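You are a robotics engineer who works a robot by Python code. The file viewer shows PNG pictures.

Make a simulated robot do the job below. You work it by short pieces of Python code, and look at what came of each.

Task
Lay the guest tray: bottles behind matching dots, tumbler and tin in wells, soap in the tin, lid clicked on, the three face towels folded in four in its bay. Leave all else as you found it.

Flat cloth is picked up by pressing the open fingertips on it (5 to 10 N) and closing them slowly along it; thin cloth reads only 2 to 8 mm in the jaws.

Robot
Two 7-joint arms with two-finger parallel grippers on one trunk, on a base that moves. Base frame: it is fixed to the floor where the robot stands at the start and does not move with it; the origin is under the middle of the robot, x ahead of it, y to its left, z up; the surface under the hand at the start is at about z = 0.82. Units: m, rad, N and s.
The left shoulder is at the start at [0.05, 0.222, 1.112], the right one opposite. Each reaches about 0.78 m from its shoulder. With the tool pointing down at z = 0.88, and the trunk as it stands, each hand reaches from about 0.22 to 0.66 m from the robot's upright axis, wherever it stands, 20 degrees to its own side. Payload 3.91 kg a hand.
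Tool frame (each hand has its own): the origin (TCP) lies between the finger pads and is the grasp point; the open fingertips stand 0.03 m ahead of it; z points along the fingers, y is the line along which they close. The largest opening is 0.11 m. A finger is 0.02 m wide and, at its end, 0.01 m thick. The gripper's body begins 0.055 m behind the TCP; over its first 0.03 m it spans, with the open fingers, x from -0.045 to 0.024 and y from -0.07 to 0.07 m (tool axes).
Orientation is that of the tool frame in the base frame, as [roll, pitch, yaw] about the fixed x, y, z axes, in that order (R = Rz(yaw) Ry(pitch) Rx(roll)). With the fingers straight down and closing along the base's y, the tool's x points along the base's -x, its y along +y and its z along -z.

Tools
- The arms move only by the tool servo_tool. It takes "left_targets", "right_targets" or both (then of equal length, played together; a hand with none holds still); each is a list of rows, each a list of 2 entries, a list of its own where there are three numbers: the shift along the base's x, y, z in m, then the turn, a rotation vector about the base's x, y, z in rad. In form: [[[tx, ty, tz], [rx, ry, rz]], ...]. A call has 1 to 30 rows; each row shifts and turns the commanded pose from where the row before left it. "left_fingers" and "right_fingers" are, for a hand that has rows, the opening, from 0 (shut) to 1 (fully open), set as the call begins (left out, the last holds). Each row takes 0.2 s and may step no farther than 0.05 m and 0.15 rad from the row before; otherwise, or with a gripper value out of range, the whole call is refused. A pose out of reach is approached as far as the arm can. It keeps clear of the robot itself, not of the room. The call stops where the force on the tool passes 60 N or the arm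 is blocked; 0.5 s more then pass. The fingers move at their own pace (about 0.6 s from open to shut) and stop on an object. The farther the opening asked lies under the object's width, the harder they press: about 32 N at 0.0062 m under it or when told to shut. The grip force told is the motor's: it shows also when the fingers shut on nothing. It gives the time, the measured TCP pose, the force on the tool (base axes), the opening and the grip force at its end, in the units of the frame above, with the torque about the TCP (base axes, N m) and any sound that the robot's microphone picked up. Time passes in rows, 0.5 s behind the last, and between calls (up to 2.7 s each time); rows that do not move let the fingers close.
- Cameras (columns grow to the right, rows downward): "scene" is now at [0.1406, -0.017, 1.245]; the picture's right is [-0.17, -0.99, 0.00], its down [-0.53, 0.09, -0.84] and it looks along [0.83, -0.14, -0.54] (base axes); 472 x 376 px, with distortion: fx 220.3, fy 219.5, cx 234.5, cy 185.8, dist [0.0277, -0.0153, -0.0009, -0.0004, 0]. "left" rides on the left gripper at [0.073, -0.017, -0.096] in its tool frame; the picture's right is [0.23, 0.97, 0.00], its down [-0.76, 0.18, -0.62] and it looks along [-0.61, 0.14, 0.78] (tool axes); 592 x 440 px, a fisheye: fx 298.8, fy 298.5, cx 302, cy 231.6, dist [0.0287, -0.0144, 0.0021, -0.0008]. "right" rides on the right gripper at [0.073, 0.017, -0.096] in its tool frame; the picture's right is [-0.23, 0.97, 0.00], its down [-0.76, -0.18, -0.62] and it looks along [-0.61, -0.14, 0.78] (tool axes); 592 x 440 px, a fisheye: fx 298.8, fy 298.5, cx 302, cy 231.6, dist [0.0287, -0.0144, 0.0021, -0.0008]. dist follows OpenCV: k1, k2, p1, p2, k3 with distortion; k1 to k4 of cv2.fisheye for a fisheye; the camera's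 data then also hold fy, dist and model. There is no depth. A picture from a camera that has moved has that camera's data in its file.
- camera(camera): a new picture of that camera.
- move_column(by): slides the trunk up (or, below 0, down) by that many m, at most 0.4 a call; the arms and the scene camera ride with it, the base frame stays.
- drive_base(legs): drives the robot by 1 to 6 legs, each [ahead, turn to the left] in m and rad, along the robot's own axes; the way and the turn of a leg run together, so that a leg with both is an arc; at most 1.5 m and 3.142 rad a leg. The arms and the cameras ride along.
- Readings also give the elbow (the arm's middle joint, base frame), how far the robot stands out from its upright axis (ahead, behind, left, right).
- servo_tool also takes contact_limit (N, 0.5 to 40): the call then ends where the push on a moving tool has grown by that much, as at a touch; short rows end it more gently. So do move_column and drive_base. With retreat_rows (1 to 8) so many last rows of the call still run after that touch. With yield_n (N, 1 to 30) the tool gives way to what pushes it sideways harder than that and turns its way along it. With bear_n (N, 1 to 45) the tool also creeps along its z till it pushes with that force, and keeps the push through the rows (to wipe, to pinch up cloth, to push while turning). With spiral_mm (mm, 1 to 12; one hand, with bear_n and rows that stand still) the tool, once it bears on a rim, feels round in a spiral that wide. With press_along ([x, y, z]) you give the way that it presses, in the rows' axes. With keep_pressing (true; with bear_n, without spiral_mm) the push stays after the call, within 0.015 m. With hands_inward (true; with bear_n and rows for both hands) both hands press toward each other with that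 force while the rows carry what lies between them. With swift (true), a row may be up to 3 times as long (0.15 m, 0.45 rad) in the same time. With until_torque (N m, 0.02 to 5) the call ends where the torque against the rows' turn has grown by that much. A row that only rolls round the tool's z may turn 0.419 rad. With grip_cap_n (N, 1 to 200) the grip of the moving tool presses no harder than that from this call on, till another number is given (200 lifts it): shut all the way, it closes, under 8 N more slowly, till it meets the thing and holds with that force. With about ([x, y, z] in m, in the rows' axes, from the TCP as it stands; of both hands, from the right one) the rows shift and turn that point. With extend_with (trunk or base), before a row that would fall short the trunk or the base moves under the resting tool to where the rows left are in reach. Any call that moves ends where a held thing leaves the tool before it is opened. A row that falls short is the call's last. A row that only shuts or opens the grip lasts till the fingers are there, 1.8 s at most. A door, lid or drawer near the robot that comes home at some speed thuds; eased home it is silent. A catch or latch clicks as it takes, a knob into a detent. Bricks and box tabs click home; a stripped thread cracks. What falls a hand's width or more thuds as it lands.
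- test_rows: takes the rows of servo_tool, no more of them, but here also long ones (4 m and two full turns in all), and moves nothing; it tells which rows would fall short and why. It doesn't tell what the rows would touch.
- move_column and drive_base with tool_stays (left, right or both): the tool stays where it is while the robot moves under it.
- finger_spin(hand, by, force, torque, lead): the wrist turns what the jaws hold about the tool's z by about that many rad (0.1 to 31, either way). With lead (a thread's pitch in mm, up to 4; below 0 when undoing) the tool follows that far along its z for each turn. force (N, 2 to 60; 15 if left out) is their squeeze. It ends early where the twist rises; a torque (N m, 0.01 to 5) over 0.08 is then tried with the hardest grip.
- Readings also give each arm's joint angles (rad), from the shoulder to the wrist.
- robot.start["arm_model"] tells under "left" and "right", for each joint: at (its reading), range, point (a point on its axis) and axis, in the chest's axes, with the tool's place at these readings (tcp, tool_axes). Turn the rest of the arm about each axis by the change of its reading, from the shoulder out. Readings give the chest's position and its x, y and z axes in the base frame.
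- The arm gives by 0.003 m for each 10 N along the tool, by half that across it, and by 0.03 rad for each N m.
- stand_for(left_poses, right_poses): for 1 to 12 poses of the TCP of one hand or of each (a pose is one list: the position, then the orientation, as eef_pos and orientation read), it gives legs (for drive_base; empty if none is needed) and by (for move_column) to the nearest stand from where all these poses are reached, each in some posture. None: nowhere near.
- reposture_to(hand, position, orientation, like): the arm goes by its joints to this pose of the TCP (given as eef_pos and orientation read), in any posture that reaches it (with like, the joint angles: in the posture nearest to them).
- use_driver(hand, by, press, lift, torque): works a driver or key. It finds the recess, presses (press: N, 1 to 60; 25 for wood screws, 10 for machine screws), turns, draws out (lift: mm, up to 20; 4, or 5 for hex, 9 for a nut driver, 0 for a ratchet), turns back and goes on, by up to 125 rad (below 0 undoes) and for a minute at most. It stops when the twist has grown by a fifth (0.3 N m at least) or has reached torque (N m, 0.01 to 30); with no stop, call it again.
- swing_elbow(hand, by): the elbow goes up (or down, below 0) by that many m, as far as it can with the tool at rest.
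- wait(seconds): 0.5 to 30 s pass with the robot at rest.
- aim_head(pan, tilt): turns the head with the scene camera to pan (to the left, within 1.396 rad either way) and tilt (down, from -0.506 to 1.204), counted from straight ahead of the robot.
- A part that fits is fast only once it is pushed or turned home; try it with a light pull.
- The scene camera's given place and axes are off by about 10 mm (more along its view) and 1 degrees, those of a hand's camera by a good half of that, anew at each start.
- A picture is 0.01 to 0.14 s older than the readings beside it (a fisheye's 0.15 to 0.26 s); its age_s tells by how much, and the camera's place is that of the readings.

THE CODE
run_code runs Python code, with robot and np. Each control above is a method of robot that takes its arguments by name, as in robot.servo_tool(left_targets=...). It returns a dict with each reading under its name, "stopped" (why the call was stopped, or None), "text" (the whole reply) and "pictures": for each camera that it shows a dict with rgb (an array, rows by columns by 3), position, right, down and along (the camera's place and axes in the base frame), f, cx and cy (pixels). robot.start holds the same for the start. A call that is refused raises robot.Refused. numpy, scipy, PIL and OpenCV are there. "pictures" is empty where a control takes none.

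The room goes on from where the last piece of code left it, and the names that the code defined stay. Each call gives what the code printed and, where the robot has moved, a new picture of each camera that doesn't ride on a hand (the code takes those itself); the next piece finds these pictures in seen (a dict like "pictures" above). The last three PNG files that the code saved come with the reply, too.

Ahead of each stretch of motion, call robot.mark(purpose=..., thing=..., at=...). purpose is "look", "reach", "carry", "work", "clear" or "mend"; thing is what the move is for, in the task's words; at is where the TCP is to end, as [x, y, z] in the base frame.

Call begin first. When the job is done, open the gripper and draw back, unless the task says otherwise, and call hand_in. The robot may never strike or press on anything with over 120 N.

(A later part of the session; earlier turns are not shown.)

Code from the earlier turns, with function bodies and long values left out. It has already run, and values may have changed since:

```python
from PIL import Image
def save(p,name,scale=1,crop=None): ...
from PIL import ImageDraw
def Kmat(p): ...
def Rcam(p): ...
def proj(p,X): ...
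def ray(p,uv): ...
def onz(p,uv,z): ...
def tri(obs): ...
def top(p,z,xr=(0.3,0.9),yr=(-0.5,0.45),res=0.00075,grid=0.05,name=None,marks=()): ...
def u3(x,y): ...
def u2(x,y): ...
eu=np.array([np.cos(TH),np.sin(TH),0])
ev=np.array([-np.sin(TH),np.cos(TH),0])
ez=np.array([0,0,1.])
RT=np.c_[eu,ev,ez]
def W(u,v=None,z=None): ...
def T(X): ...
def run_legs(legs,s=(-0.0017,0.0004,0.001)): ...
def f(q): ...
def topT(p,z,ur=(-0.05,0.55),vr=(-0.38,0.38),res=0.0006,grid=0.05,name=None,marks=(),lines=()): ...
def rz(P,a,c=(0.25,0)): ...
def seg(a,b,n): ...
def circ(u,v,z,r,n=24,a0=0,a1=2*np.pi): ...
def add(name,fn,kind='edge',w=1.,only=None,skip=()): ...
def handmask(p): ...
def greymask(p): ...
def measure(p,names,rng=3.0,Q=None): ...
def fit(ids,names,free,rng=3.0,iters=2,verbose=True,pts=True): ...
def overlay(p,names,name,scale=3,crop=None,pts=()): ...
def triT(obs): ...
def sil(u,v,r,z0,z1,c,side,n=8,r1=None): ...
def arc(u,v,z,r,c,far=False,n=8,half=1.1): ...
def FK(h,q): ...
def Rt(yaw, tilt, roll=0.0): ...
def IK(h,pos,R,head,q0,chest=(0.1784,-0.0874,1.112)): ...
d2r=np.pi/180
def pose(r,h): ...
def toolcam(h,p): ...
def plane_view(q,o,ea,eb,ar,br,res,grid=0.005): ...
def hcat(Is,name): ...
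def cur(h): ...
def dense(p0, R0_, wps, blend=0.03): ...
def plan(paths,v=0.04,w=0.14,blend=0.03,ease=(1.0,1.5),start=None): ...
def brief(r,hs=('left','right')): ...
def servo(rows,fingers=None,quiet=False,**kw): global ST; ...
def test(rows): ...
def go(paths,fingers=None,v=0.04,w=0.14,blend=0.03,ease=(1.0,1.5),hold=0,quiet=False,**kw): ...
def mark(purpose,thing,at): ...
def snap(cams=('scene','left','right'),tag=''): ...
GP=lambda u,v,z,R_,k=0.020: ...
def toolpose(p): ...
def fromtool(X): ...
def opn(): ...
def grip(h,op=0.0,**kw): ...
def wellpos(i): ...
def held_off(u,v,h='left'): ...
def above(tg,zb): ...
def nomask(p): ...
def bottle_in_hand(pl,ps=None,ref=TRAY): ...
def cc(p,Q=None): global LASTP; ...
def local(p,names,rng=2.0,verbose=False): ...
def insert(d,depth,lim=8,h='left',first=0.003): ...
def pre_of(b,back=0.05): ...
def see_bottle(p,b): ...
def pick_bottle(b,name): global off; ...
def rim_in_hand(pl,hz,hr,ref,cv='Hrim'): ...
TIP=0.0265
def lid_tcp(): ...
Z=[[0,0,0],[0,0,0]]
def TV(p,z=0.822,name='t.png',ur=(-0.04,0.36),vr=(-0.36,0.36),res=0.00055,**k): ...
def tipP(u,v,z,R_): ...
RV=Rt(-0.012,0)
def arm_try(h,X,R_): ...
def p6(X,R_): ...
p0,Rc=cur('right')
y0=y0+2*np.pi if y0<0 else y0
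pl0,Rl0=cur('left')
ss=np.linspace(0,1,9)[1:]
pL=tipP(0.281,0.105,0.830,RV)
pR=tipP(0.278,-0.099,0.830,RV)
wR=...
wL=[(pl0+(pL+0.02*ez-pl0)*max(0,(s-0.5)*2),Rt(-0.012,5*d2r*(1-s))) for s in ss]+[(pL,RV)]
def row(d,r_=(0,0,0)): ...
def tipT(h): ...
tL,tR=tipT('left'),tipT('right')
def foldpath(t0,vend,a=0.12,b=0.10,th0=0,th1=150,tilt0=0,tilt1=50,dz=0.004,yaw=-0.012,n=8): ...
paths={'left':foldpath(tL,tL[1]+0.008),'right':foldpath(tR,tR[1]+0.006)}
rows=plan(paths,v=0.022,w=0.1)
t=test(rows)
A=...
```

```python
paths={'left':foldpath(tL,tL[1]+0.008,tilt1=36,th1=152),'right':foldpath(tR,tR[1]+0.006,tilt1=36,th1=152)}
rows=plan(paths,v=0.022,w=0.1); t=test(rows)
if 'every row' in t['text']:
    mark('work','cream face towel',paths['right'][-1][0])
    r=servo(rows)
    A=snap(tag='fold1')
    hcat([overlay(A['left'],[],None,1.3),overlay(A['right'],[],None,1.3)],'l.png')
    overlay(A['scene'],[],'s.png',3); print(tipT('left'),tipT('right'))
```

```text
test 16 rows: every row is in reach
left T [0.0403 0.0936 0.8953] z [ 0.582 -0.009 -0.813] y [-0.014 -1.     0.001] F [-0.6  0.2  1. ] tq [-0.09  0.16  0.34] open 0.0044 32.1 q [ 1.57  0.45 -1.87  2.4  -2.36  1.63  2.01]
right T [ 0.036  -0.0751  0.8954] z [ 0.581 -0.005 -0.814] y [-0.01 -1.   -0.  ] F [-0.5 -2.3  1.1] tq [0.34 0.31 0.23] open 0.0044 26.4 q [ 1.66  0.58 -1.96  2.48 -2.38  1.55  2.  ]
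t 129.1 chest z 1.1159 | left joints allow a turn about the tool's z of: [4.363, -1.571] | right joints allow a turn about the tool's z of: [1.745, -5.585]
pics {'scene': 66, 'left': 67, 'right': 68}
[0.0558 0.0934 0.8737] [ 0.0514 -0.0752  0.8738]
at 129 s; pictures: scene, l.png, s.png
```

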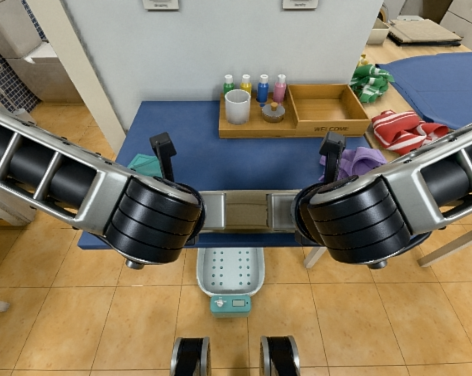

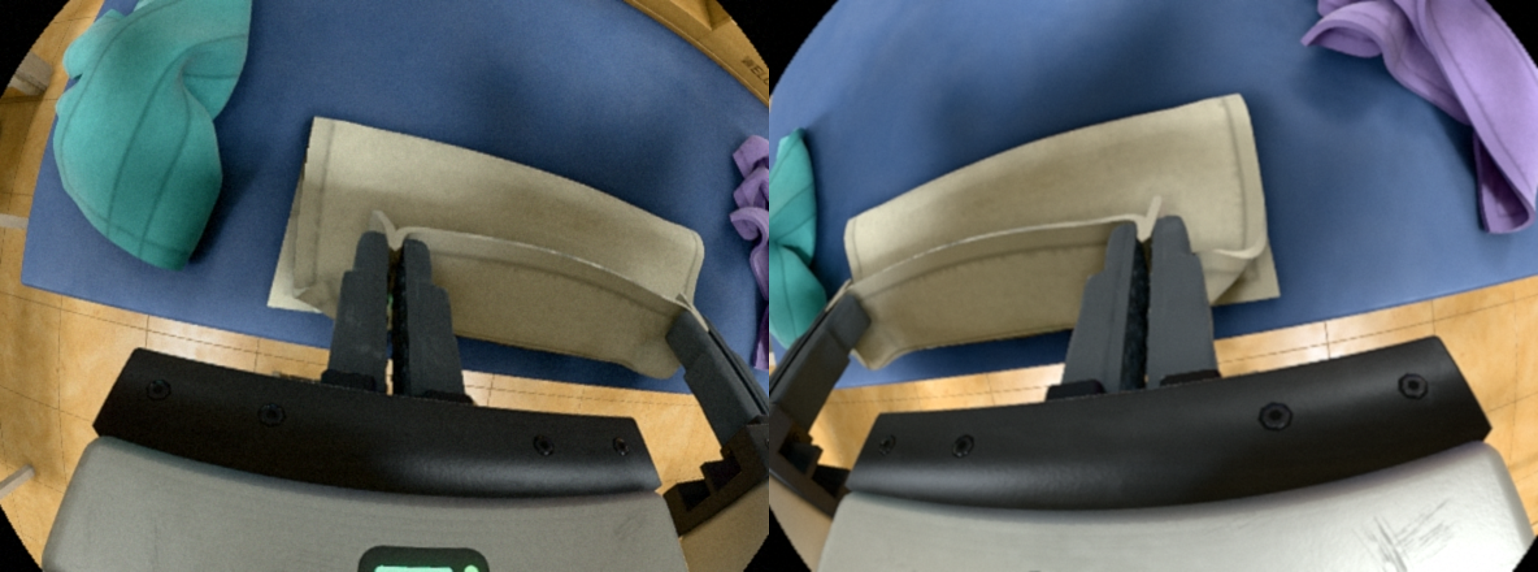

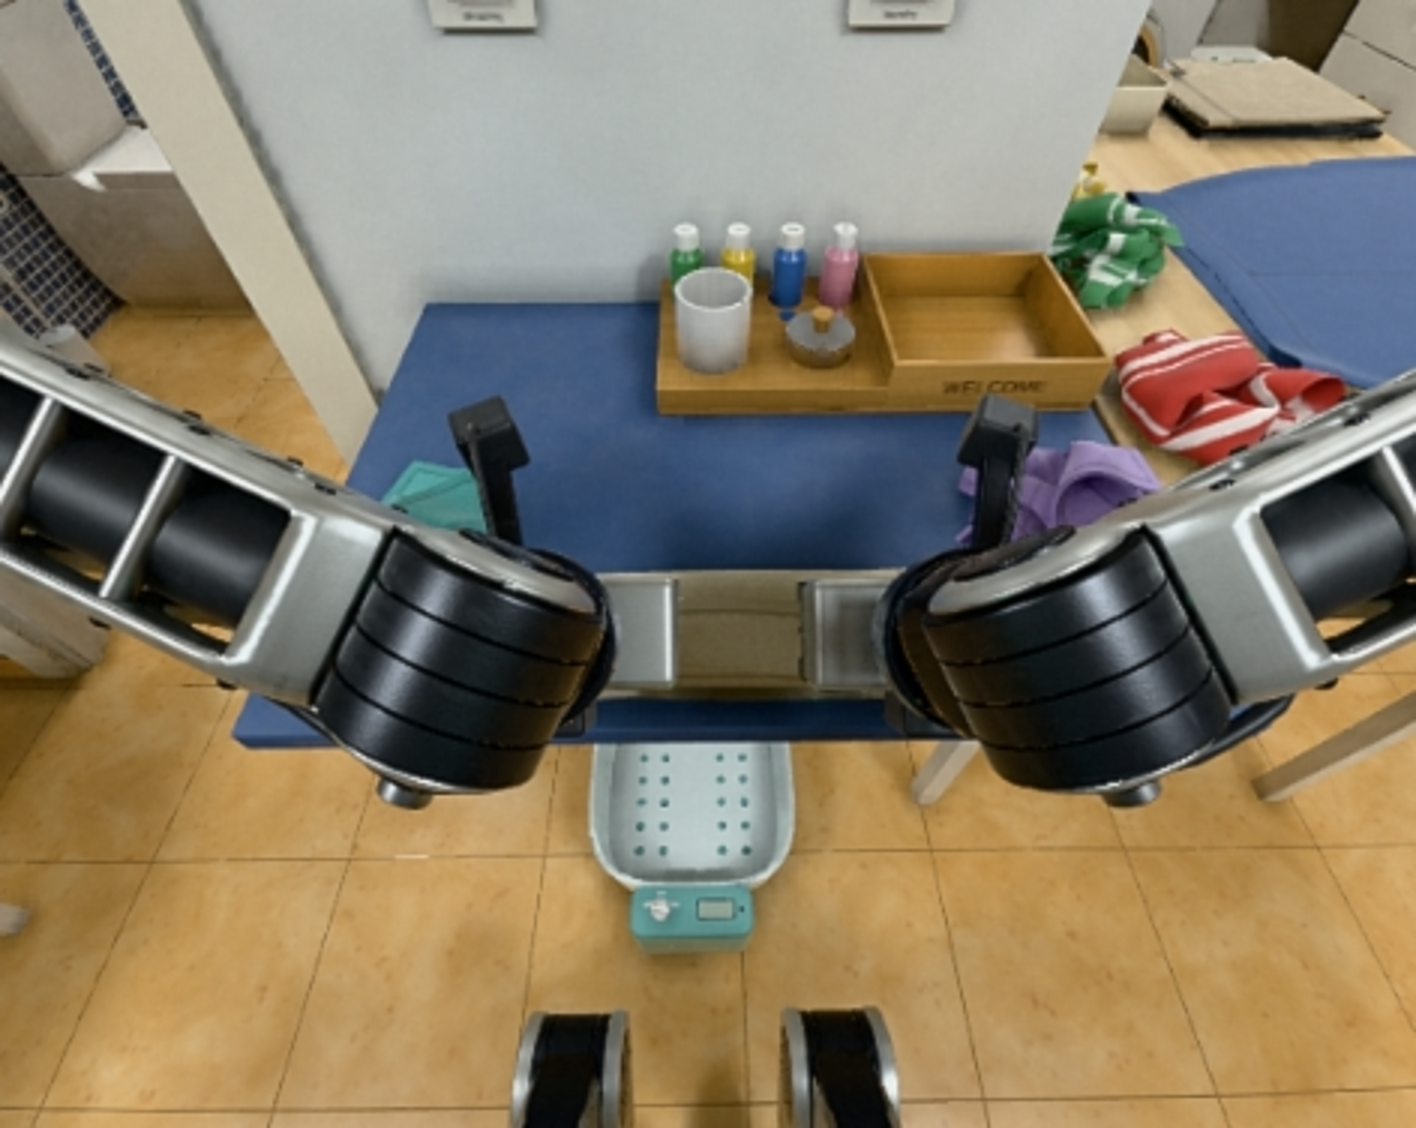

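```python
def show(p,name,scale=2,crop=None,gamma=0.8,ticks=True,pts=(),labels=None):
    crop=crop or (0,0,p['rgb'].shape[1],p['rgb'].shape[0])
    im=(255*(p['rgb']/255.)**gamma).astype(np.uint8)
    I=Image.fromarray(im).crop(crop); I=I.resize((int(I.width*scale),int(I.height*scale)),Image.BICUBIC); D=ImageDraw.Draw(I,'RGBA')
    if ticks:
        st=20 if scale>=3.5 else 50
        for x in range((crop[0]//st+1)*st,crop[2],st):
            c=(x-crop[0]+0.5)*scale; D.line([(c,0),(c,I.height)],fill=(255,255,255,45)); D.text((c+2,2),str(x),fill=(255,0,0,255))
        for y in range((crop[1]//st+1)*st,crop[3],st):
            c=(y-crop[1]+0.5)*scale; D.line([(0,c),(I.width,c)],fill=(255,255,255,45)); D.text((2,c+2),str(y),fill=(255,0,0,255))
    if len(pts):
        for i,(x,y) in enumerate((proj(cc(p),W(np.atleast_2d(np.array(pts,float))))-crop[:2]+0.5)*scale):
            D.ellipse([x-2,y-2,x+2,y+2],fill=(255,0,0,255))
            if labels: D.text((x+4,y-4),str(labels[i]),fill=(255,255,0,255))
    if name: I.save(name)
    return I
TV(A['left'],0.83,'t.png',ur=(-0.04,0.22),vr=(-0.2,0.2),res=0.0004)
TV(A['right'],0.83,'t2.png',ur=(-0.04,0.22),vr=(-0.2,0.2),res=0.0004)
hcat([show(A['left'],None,4,crop=(440,150,592,320)),show(A['right'],None,4,crop=(0,140,152,310))],'l.png')
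```

```text
at 129 s; pictures: t.png, t2.png, l.png
```

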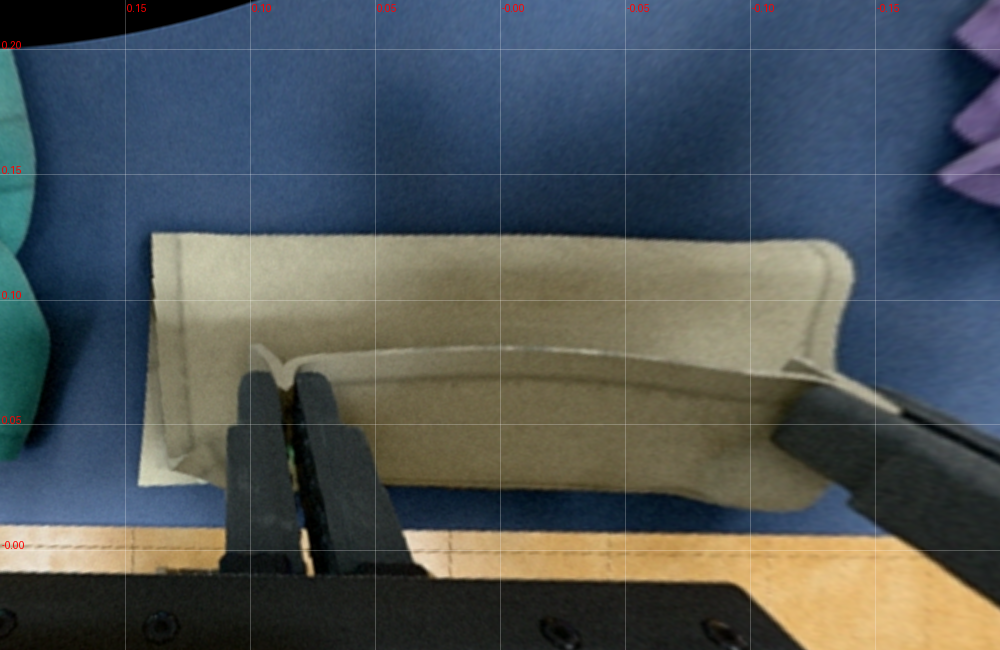

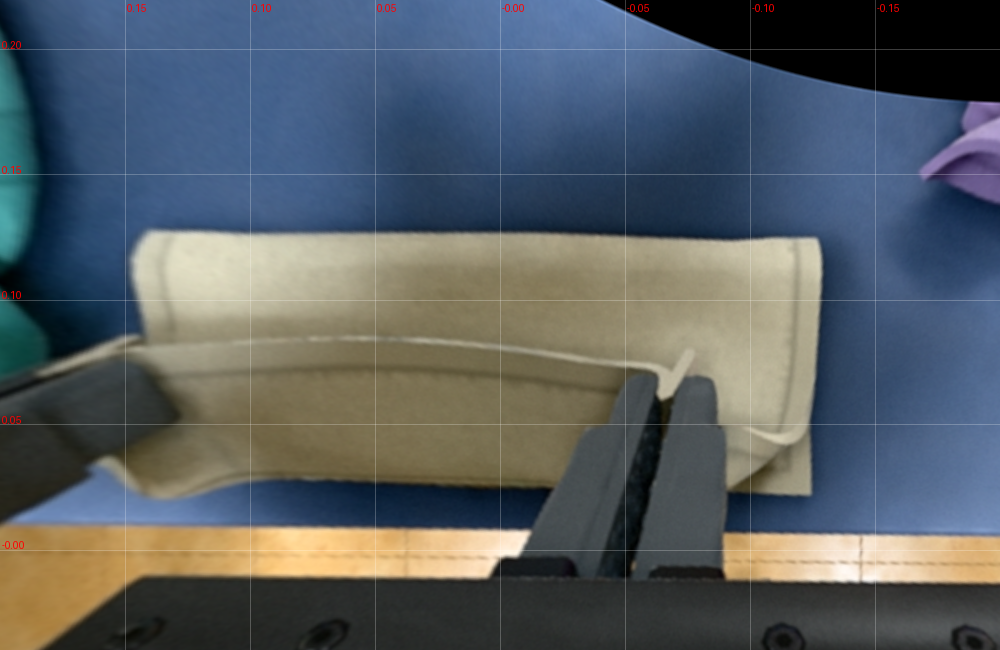

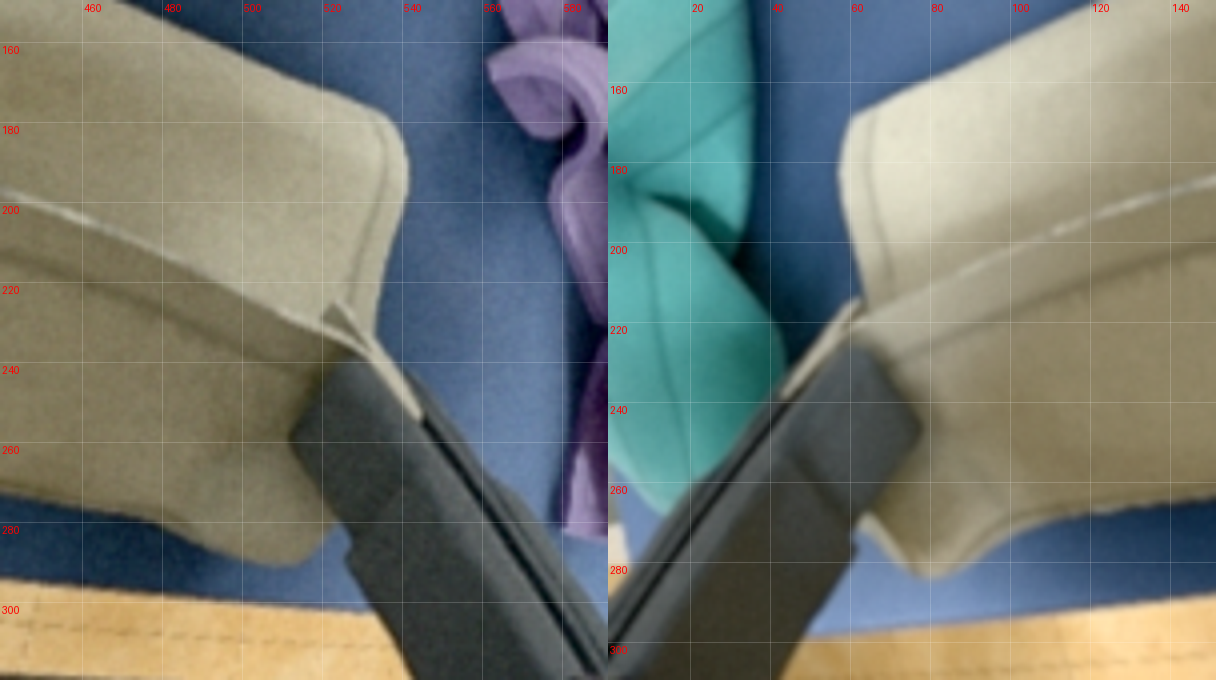

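```python
def backpath(t1,t0,n=8):
    out=[]
    for th in np.linspace(152,0,n+1)[1:]:
        R_=Rt(-0.012,36*d2r*min(1,th/120))
        out.append((tipP(t0[0]+0.002-0.122+0.122*np.cos(th*d2r),t0[1]+(t1[1]-t0[1])*th/152,t0[2]+0.003+0.115*np.sin(th*d2r),R_),R_))
    return out
paths={'left':backpath(tipT('left'),tL),'right':backpath(tipT('right'),tR)}
mark('mend','cream face towel',paths['right'][-1][0])
go(paths,v=0.028,w=0.1,ease=(1,2.5))
A=snap(('scene',),tag='back'); overlay(A['scene'],[],'s.png',6,crop=(140,90,350,250))
```

```text
left T [0.2824 0.0875 0.8566] z [ 0.007 -0.002 -1.   ] y [-0.013 -1.     0.002] F [-0.5 -1.2 -0.1] tq [ 0.19 -0.16  0.19] open 0.0044 32.3 q [ 1.47  0.06 -1.63  0.7  -1.59  1.44  0.65]
right T [ 0.2802 -0.0823  0.8571] z [ 0.005  0.002 -1.   ] y [-0.01  -1.    -0.002] F [-1.3 -1.2 -1.1] tq [ 0.25 -0.03 -0.13] open 0.0044 26.5 q [ 1.52  0.18 -1.74  0.82 -1.49  1.4   0.63]
t 132.7 chest z 1.1135 | left joints allow a turn about the tool's z of: [3.491, -2.269] | right joints allow a turn about the tool's z of: [2.443, -3.491]
pics {'scene': 69}
at 133 s; pictures: scene, s.png
```

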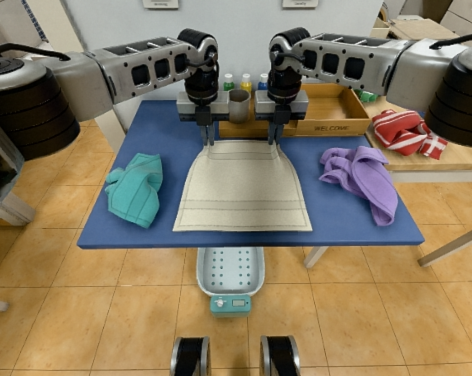

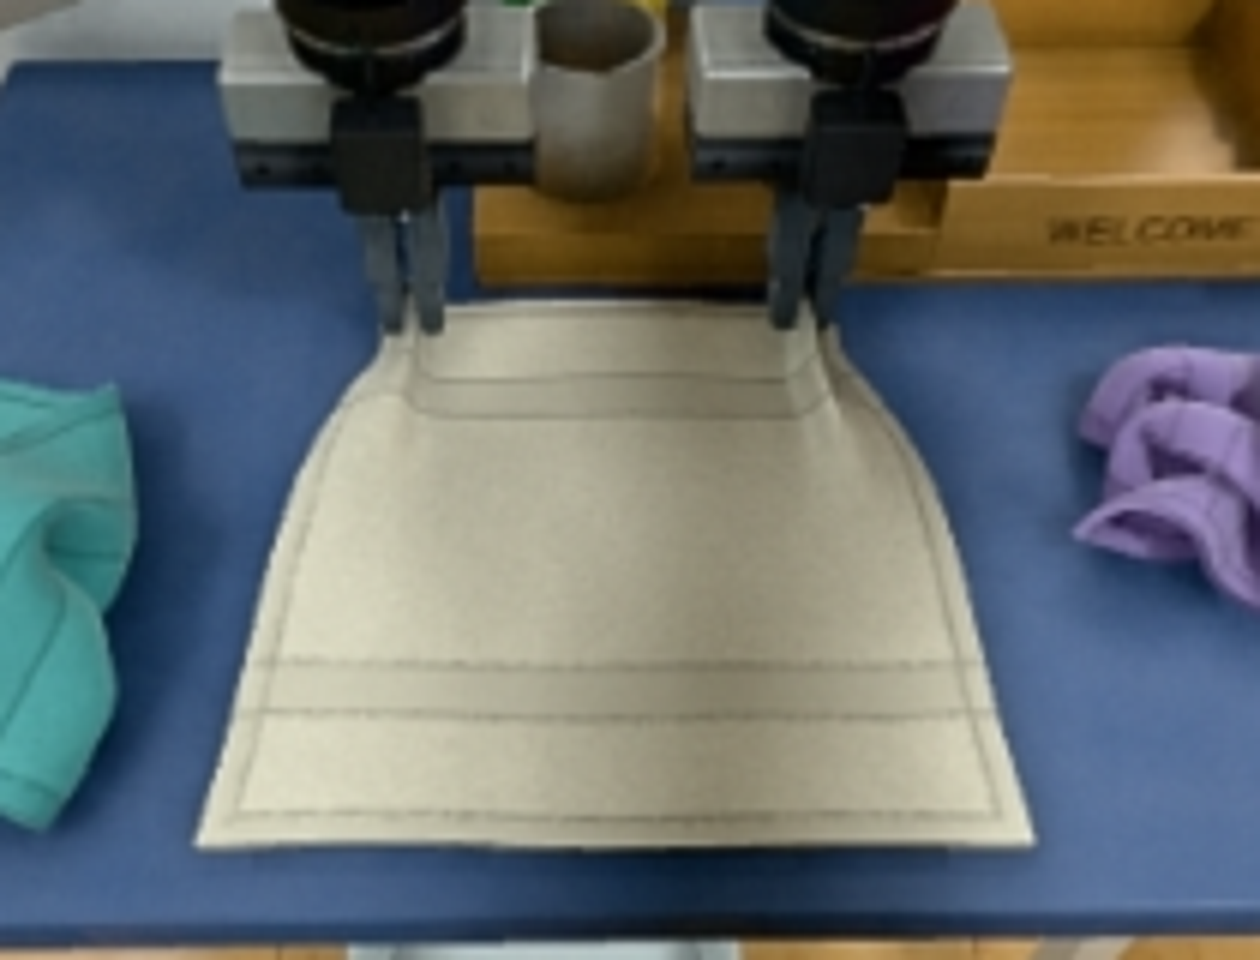

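```python
servo({'left':[Z]*2,'right':[Z]*2},bear_n=5,quiet=True)
r=servo({'left':[row((0,0.006,0))]*3+[Z],'right':[row((0,-0.006,0))]*3+[Z]},fingers={'left':0.046,'right':0.046},bear_n=5)
RL2=Rt(-0.012-np.pi/2,0); RR2=Rt(-0.012+np.pi/2,0)
tl,tr=tipT('left'),tipT('right')
paths={'left':[(tipP(tl[0],tl[1],0.858,RV),RV,0.01),(tipP(0.267,0.124,0.858,RL2),RL2)],'right':[(tipP(tr[0],tr[1],0.858,RV),RV,0.01),(tipP(0.264,-0.119,0.858,RR2),RR2)]}
rows=plan(paths,v=0.025,w=0.145); t=test(rows)
if 'every row' in t['text']:
    r=servo(rows)
A=snap(tag='turn2'); overlay(A['scene'],[],'s.png',6,crop=(140,90,350,250))
hcat([overlay(A['left'],[],None,1.3),overlay(A['right'],[],None,1.3)],'l.png')
```

```text
left T [0.2826 0.104  0.8539] z [ 0.009 -0.006 -1.   ] y [-0.013 -1.     0.006] F [ 0.5 -2.6  4.2] tq [ 0.03 -0.01  0.15] open 0.046 0.0 q [ 1.46  0.11 -1.63  0.74 -1.59  1.44  0.64]
right T [ 0.2801 -0.0989  0.8541] z [ 0.005  0.004 -1.   ] y [-0.008 -1.    -0.004] F [-2.3  1.3  4. ] tq [ 0.17 -0.08 -0.2 ] open 0.0458 0.0 q [ 1.51  0.22 -1.74  0.84 -1.49  1.39  0.6 ]
t 134.8 chest z 1.1135 | left joints allow a turn about the tool's z of: [3.491, -2.269] | right joints allow a turn about the tool's z of: [2.443, -3.491]
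test 14 rows: every row is in reach
left T [0.2677 0.1251 0.8822] z [ 0.007  0.007 -1.   ] y [-1.     0.015 -0.007] F [-0.2  0.3 -0.7] tq [ 0.08 -0.05  0.03] open 0.046 0.0 q [ 1.52  0.24 -1.62  0.96 -1.59  1.48 -0.85]
right T [ 0.2646 -0.1202  0.8824] z [ 0.006 -0.005 -1.   ] y [ 1.    -0.013  0.006] F [-0.8  0.9 -1.6] tq [ 0.02  0.14 -0.04] open 0.046 0.1 q [ 1.56  0.35 -1.7   1.03 -1.52  1.45 -0.89]
t 137.9 chest z 1.1134 | left joints allow a turn about the tool's z of: [2.094, -3.84] | right joints allow a turn about the tool's z of: [3.84, -2.094]
pics {'scene': 70, 'left': 71, 'right': 72}
at 138 s; pictures: scene, s.png, l.png
```

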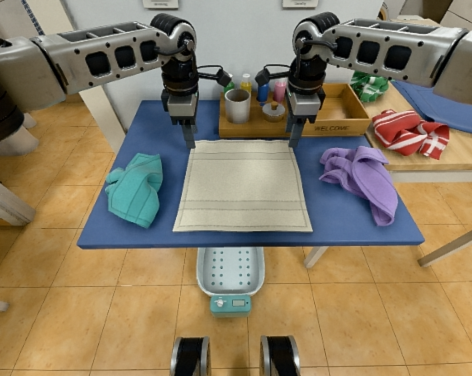

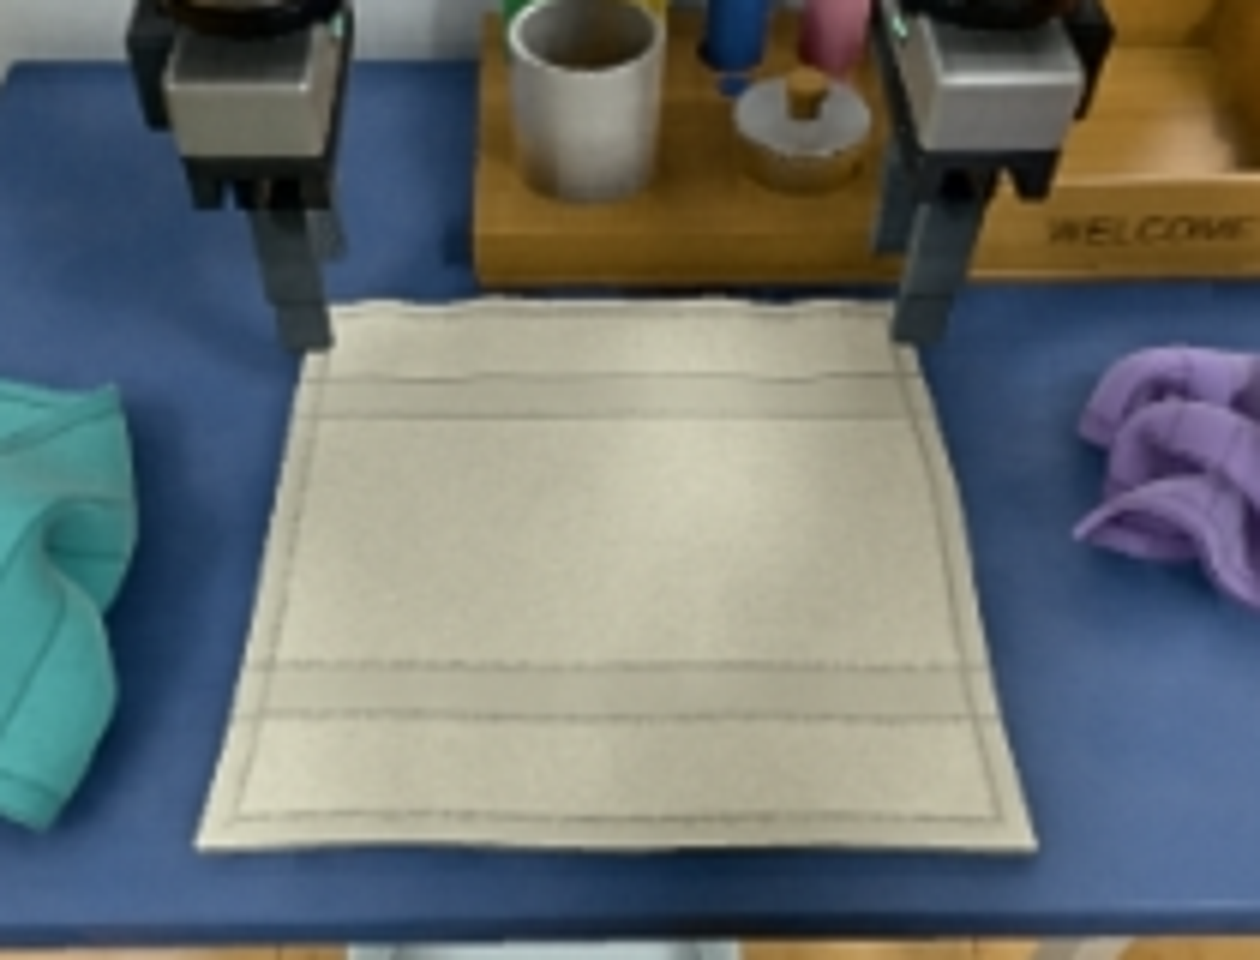

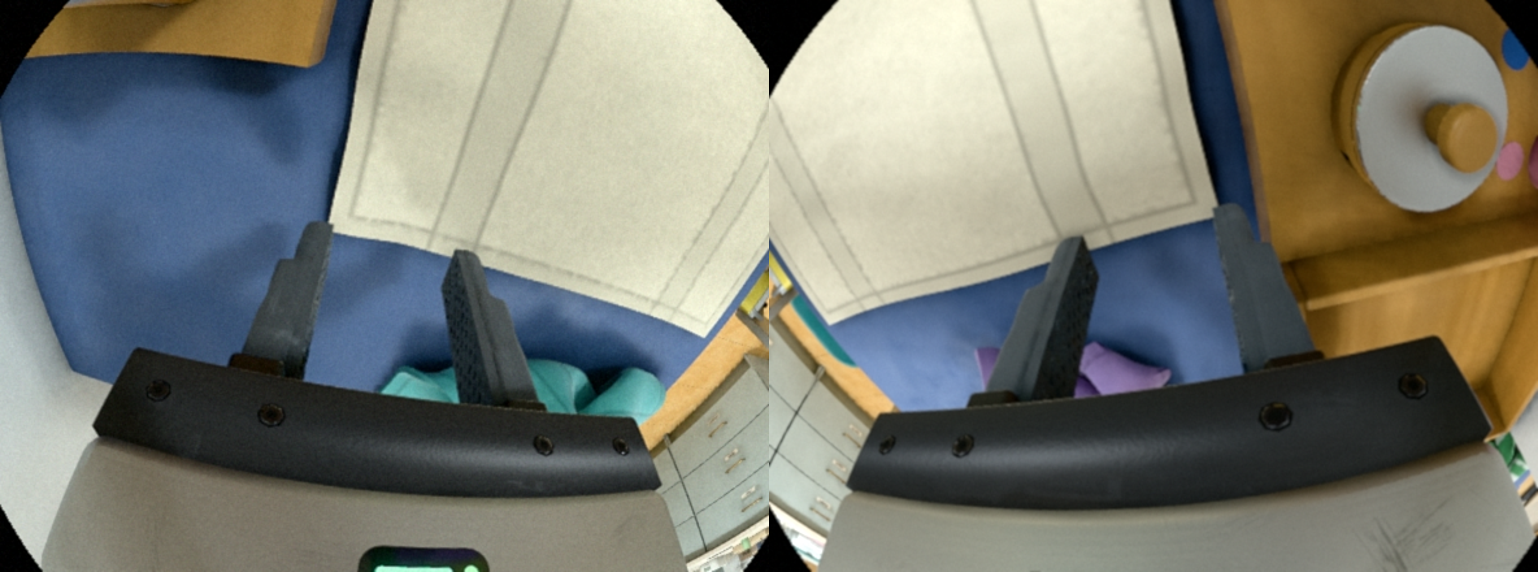

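```python
ZC=0.824
hcat([TV(A['left'],ZC,None,ur=(0.0,0.33),vr=(0.03,0.19),res=0.0004,grid=0.02),TV(A['right'],ZC,None,ur=(0.0,0.33),vr=(-0.19,-0.03),res=0.0004,grid=0.02)],'t.png')
```

```text
at 138 s; pictures: t.png
```

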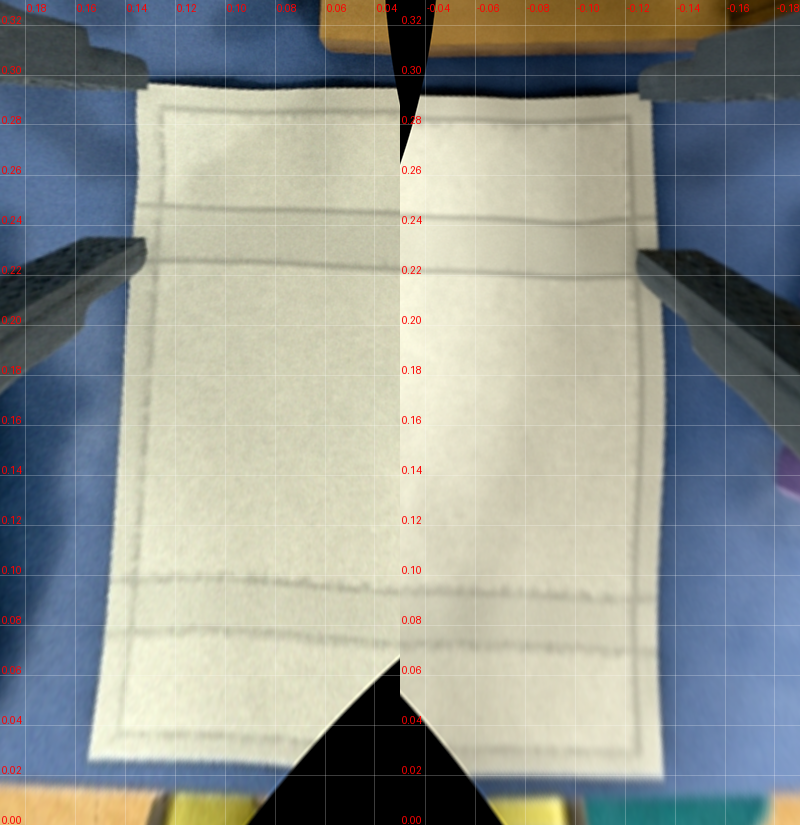

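```python
RLt=lambda t: Rt(-0.012,t*d2r,np.pi/2); RRt=lambda t: Rt(-0.012,t*d2r,-np.pi/2)
print(np.abs(RLt(0)-RL2).max(),np.abs(RRt(0)-RR2).max())
paths={'left':[(tipP(0.270,0.122,0.832,RL2),RL2)],'right':[(tipP(0.266,-0.117,0.832,RR2),RR2)]}
mark('reach','cream face towel',paths['right'][0][0])
go(paths,fingers={'left':0.038,'right':0.038},v=0.015,quiet=True)
servo({'left':[Z]*3,'right':[Z]*3},bear_n=7)
mark('work','cream face towel',cur('right')[0]-0.016*eu)
r=servo({'left':[row((-0.004,0,0))]*4+[Z]*2,'right':[row((-0.004,0,0))]*4+[Z]*2},fingers={'left':0,'right':0},bear_n=7,grip_cap_n=30)
A=snap(tag='pinch2')
hcat([show(A['left'],None,2.5,crop=(150,60,450,330)),show(A['right'],None,2.5,crop=(150,60,450,330))],'l.png')
overlay(A['scene'],[],'s.png',6,crop=(140,90,350,250))
```

```text
3.3306690738754696e-16 1.1102230246251565e-16
left T [0.27   0.1219 0.8536] z [-0.    -0.004 -1.   ] y [-1.     0.008  0.   ] F [-0.2  0.1  7.1] tq [0.05 0.14 0.17] open 0.0382 0.0 q [ 1.46  0.21 -1.63  0.89 -1.6   1.44 -0.88]
right T [ 0.2659 -0.1171  0.8538] z [ 0.001  0.003 -1.   ] y [ 1.    -0.015  0.001] F [ 0.5 -1.9  6.1] tq [ 0.31  0.21 -0.09] open 0.038 0.2 q [ 1.5   0.32 -1.71  0.98 -1.53  1.4  -0.92]
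t 139.9 chest z 1.1137 | left joints allow a turn about the tool's z of: [2.094, -3.84] | right joints allow a turn about the tool's z of: [3.84, -2.094]
left T [0.2545 0.1216 0.854 ] z [ 0.007 -0.004 -1.   ] y [-1.     0.008 -0.007] F [ 1.8 -1.9  5.1] tq [ 0.08 -0.13  0.1 ] open 0.0029 32.1 q [ 1.47  0.27 -1.64  1.03 -1.61  1.43 -0.8 ]
right T [ 0.2506 -0.1165  0.854 ] z [ 0.004  0.003 -1.   ] y [ 1.    -0.013  0.004] F [1.8 1.2 6.2] tq [ 0.07  0.05 -0.14] open 0.0081 21.7 q [ 1.51  0.38 -1.71  1.1  -1.55  1.39 -0.84]
t 141.4 chest z 1.1135 | left joints allow a turn about the tool's z of: [2.094, -3.84] | right joints allow a turn about the tool's z of: [3.84, -2.094]
pics {'scene': 73, 'left': 74, 'right': 75}
at 141 s; pictures: scene, l.png, s.png
```

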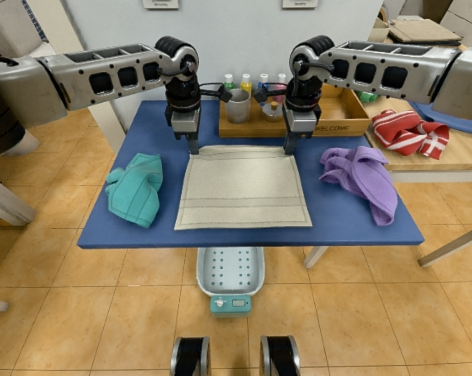

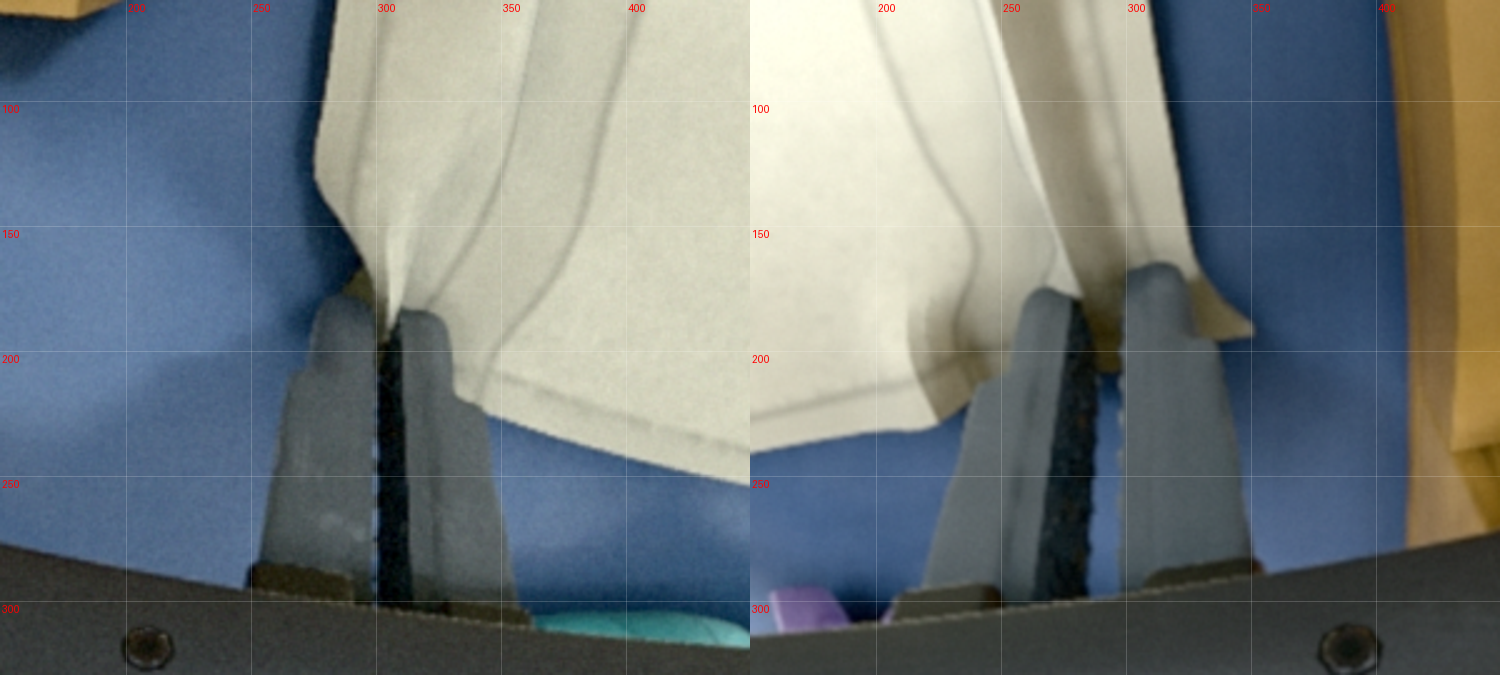

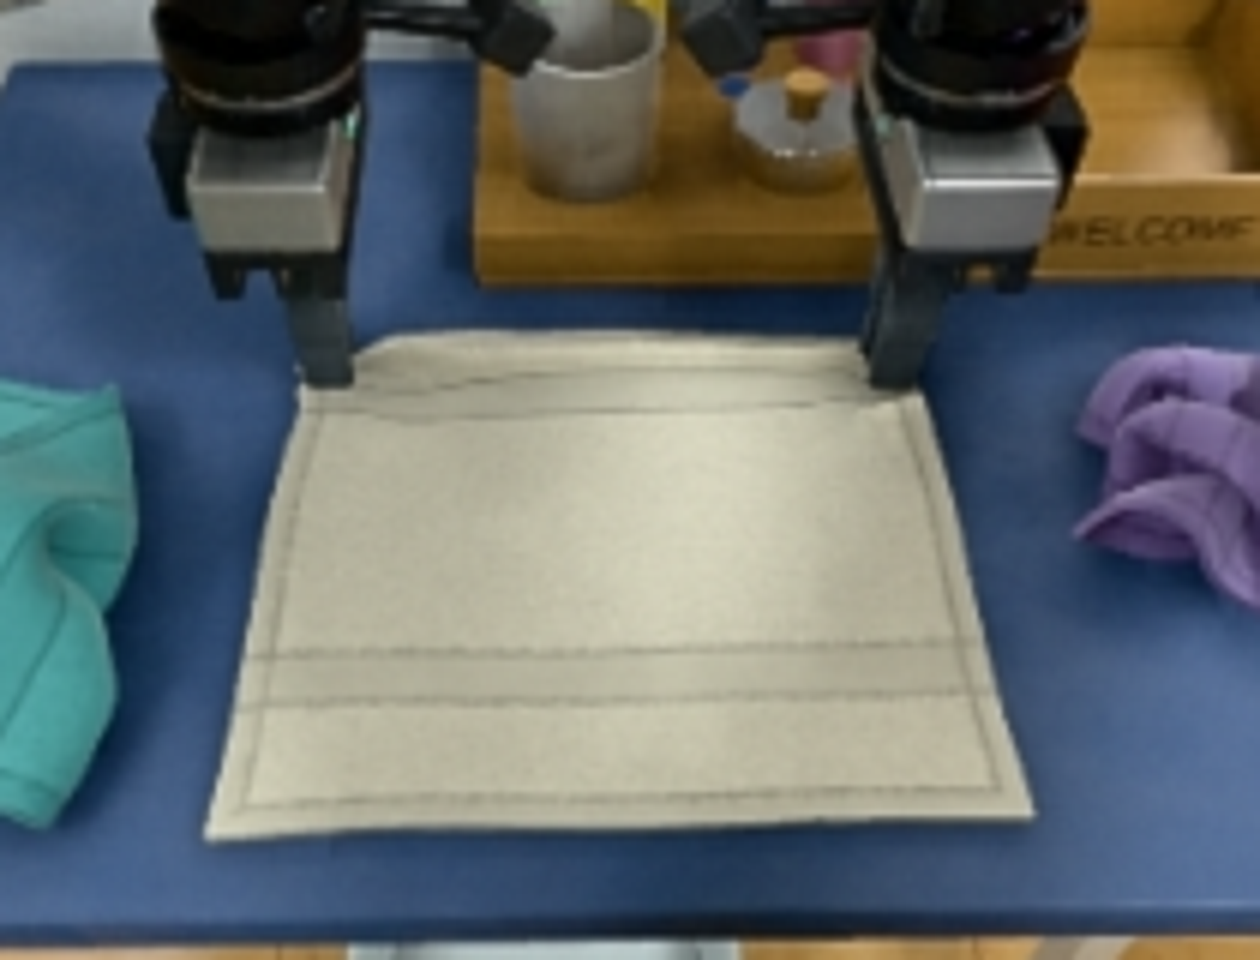

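```python
print(T(onz(cc(A['scene']),[(140+205/6-.5,90+841/6-.5),(140+1036/6-.5,90+816/6-.5)],0.824)))
tL,tR=tipT('left'),tipT('right')
def fp(t0,vend,Rf,ths,a,b,tilt1=30,dz=0.003):
    out=[]
    for th in ths:
        R_=Rf(tilt1*min(1,th/130)); out.append((tipP(t0[0]-a+a*np.cos(th*d2r),t0[1]+(vend-t0[1])*th/180,t0[2]+dz+b*np.sin(th*d2r),R_),R_))
    return out
ths=[15,35,55,75]
paths={'left':fp(tL,0.130,RLt,ths,0.088,0.085),'right':fp(tR,-0.112,RRt,ths,0.082,0.085)}
mark('work','cream face towel',paths['right'][-1][0])
go(paths,v=0.02,w=0.1)
A=snap(tag='fold2')
hcat([show(A['left'],None,1.3),show(A['right'],None,1.3)],'l.png')
overlay(A['scene'],[],'s.png',6,crop=(140,90,350,250))
```

```text
[[ 0.0342  0.1435  0.824 ]
 [ 0.0368 -0.1287  0.824 ]]
left T [0.1806 0.1253 0.9332] z [ 0.29   0.    -0.957] y [-0.957  0.016 -0.29 ] F [-0.2 -2.3 -0.5] tq [ 0.19 -0.04  0.29] open 0.0026 31.7 q [ 1.63  0.56 -1.64  1.78 -1.81  1.43 -0.33]
right T [ 0.181  -0.115   0.9337] z [ 0.289 -0.001 -0.957] y [ 0.957 -0.012  0.289] F [-0.6 -0.5  0.8] tq [0.4  0.16 0.  ] open 0.0078 20.3 q [ 1.69  0.67 -1.71  1.81 -1.77  1.36 -0.4 ]
t 143.4 chest z 1.1134 | left joints allow a turn about the tool's z of: [2.618, -3.665] | right joints allow a turn about the tool's z of: [3.491, -2.618]
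pics {'scene': 76, 'left': 77, 'right': 78}
at 143 s; pictures: scene, l.png, s.png
```

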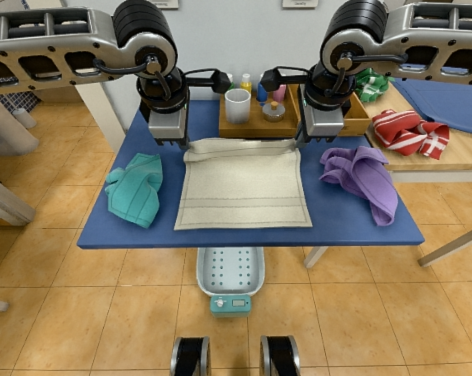

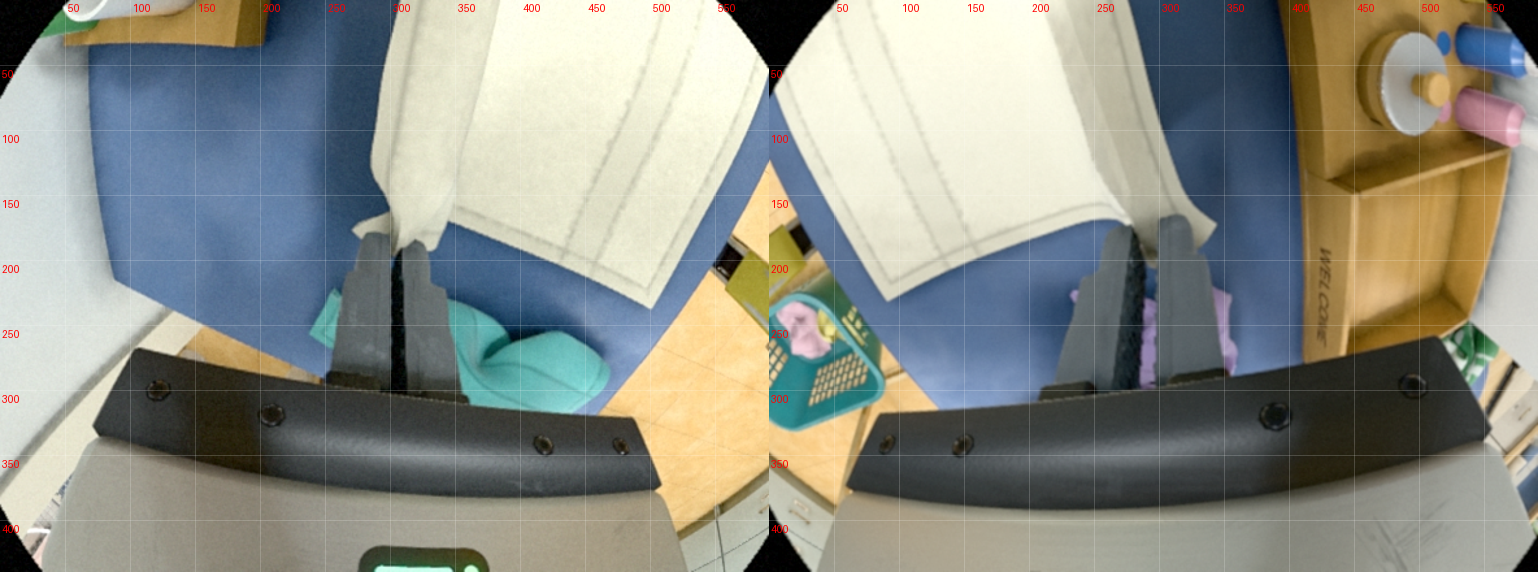

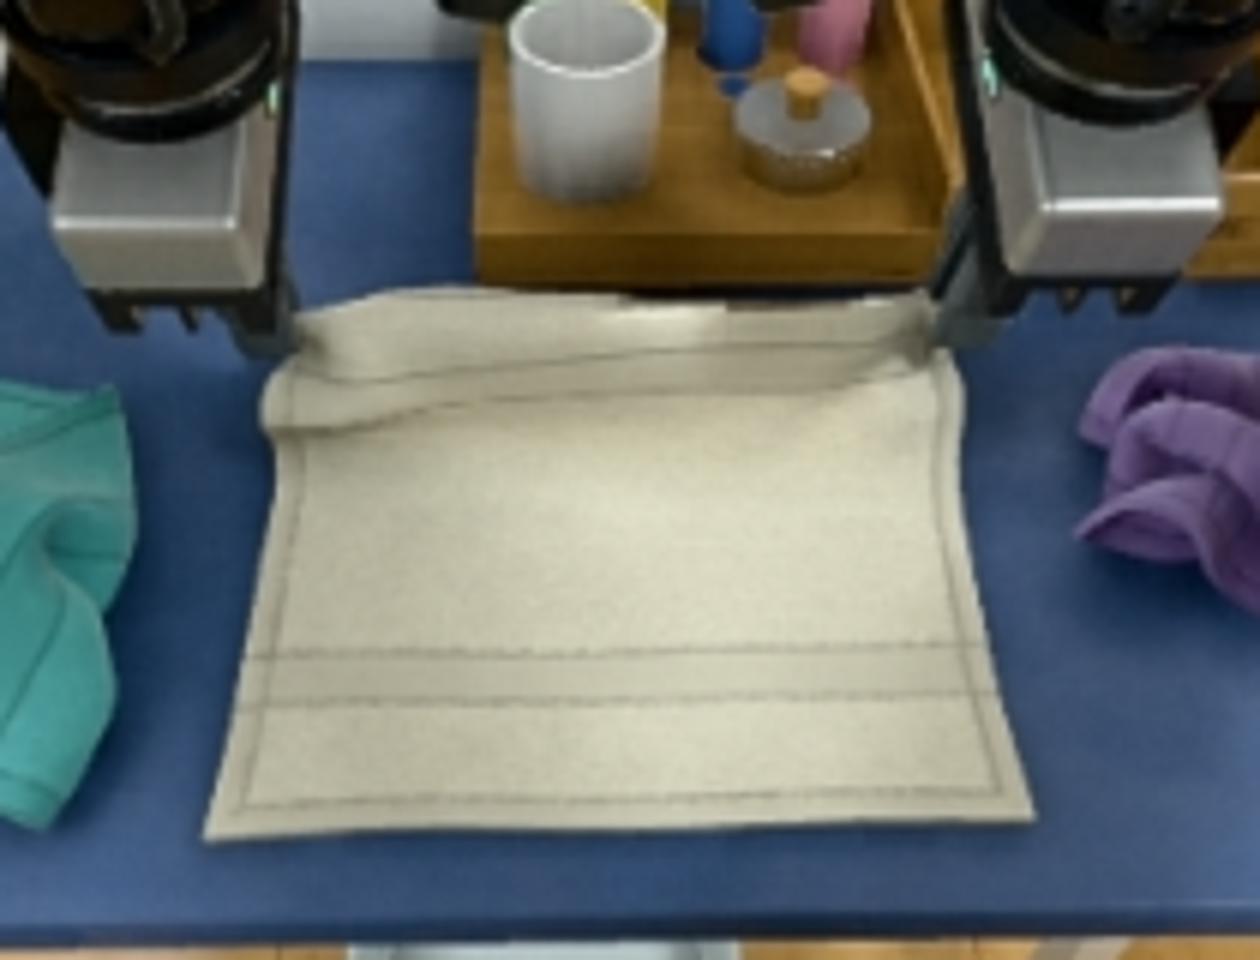

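```python
def ends(u,z,t,vl=0.129,vr=-0.114,du=0.0): return {'left':(tipP(u,vl,z,RLt(t)),RLt(t)),'right':(tipP(u+du,vr,z,RRt(t)),RRt(t))}
W1=[ends(0.155,0.915,26,0.127),ends(0.12,0.90,33,0.128),ends(0.092,0.868,36,0.129)]
paths={h:[w[h] for w in W1] for h in ('left','right')}
mark('work','cream face towel',paths['right'][-1][0])
go(paths,v=0.02,w=0.1)
A=snap(tag='fold2b')
hcat([show(A['left'],None,1.3),show(A['right'],None,1.3)],'l.png')
hcat([TV(A['left'],0.83,None,ur=(0.0,0.22),vr=(0.02,0.22),res=0.0003,grid=0.02),TV(A['right'],0.83,None,ur=(0.0,0.22),vr=(-0.21,-0.01),res=0.0003,grid=0.02)],'t.png')
```

```text
left T [0.0761 0.129  0.89  ] z [ 0.585 -0.017 -0.811] y [-0.811  0.006 -0.585] F [-0.9 -3.9 -0.4] tq [ 0.12 -0.11  0.31] open 0.0026 31.9 q [ 1.55  0.65 -1.83  2.37 -2.4   1.52  0.24]
right T [ 0.0759 -0.1133  0.8897] z [ 0.59  -0.003 -0.808] y [ 0.808 -0.01   0.59 ] F [-0.6  1.2  2.4] tq [0.37 0.31 0.32] open 0.0075 19.7 q [ 1.59  0.8  -1.89  2.42 -2.43  1.44  0.18]
t 145.5 chest z 1.1093 | left joints allow a turn about the tool's z of: [3.84, -3.491] | right joints allow a turn about the tool's z of: [3.491, -3.665]
pics {'scene': 79, 'left': 80, 'right': 81}
at 146 s; pictures: scene, l.png, t.png
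```

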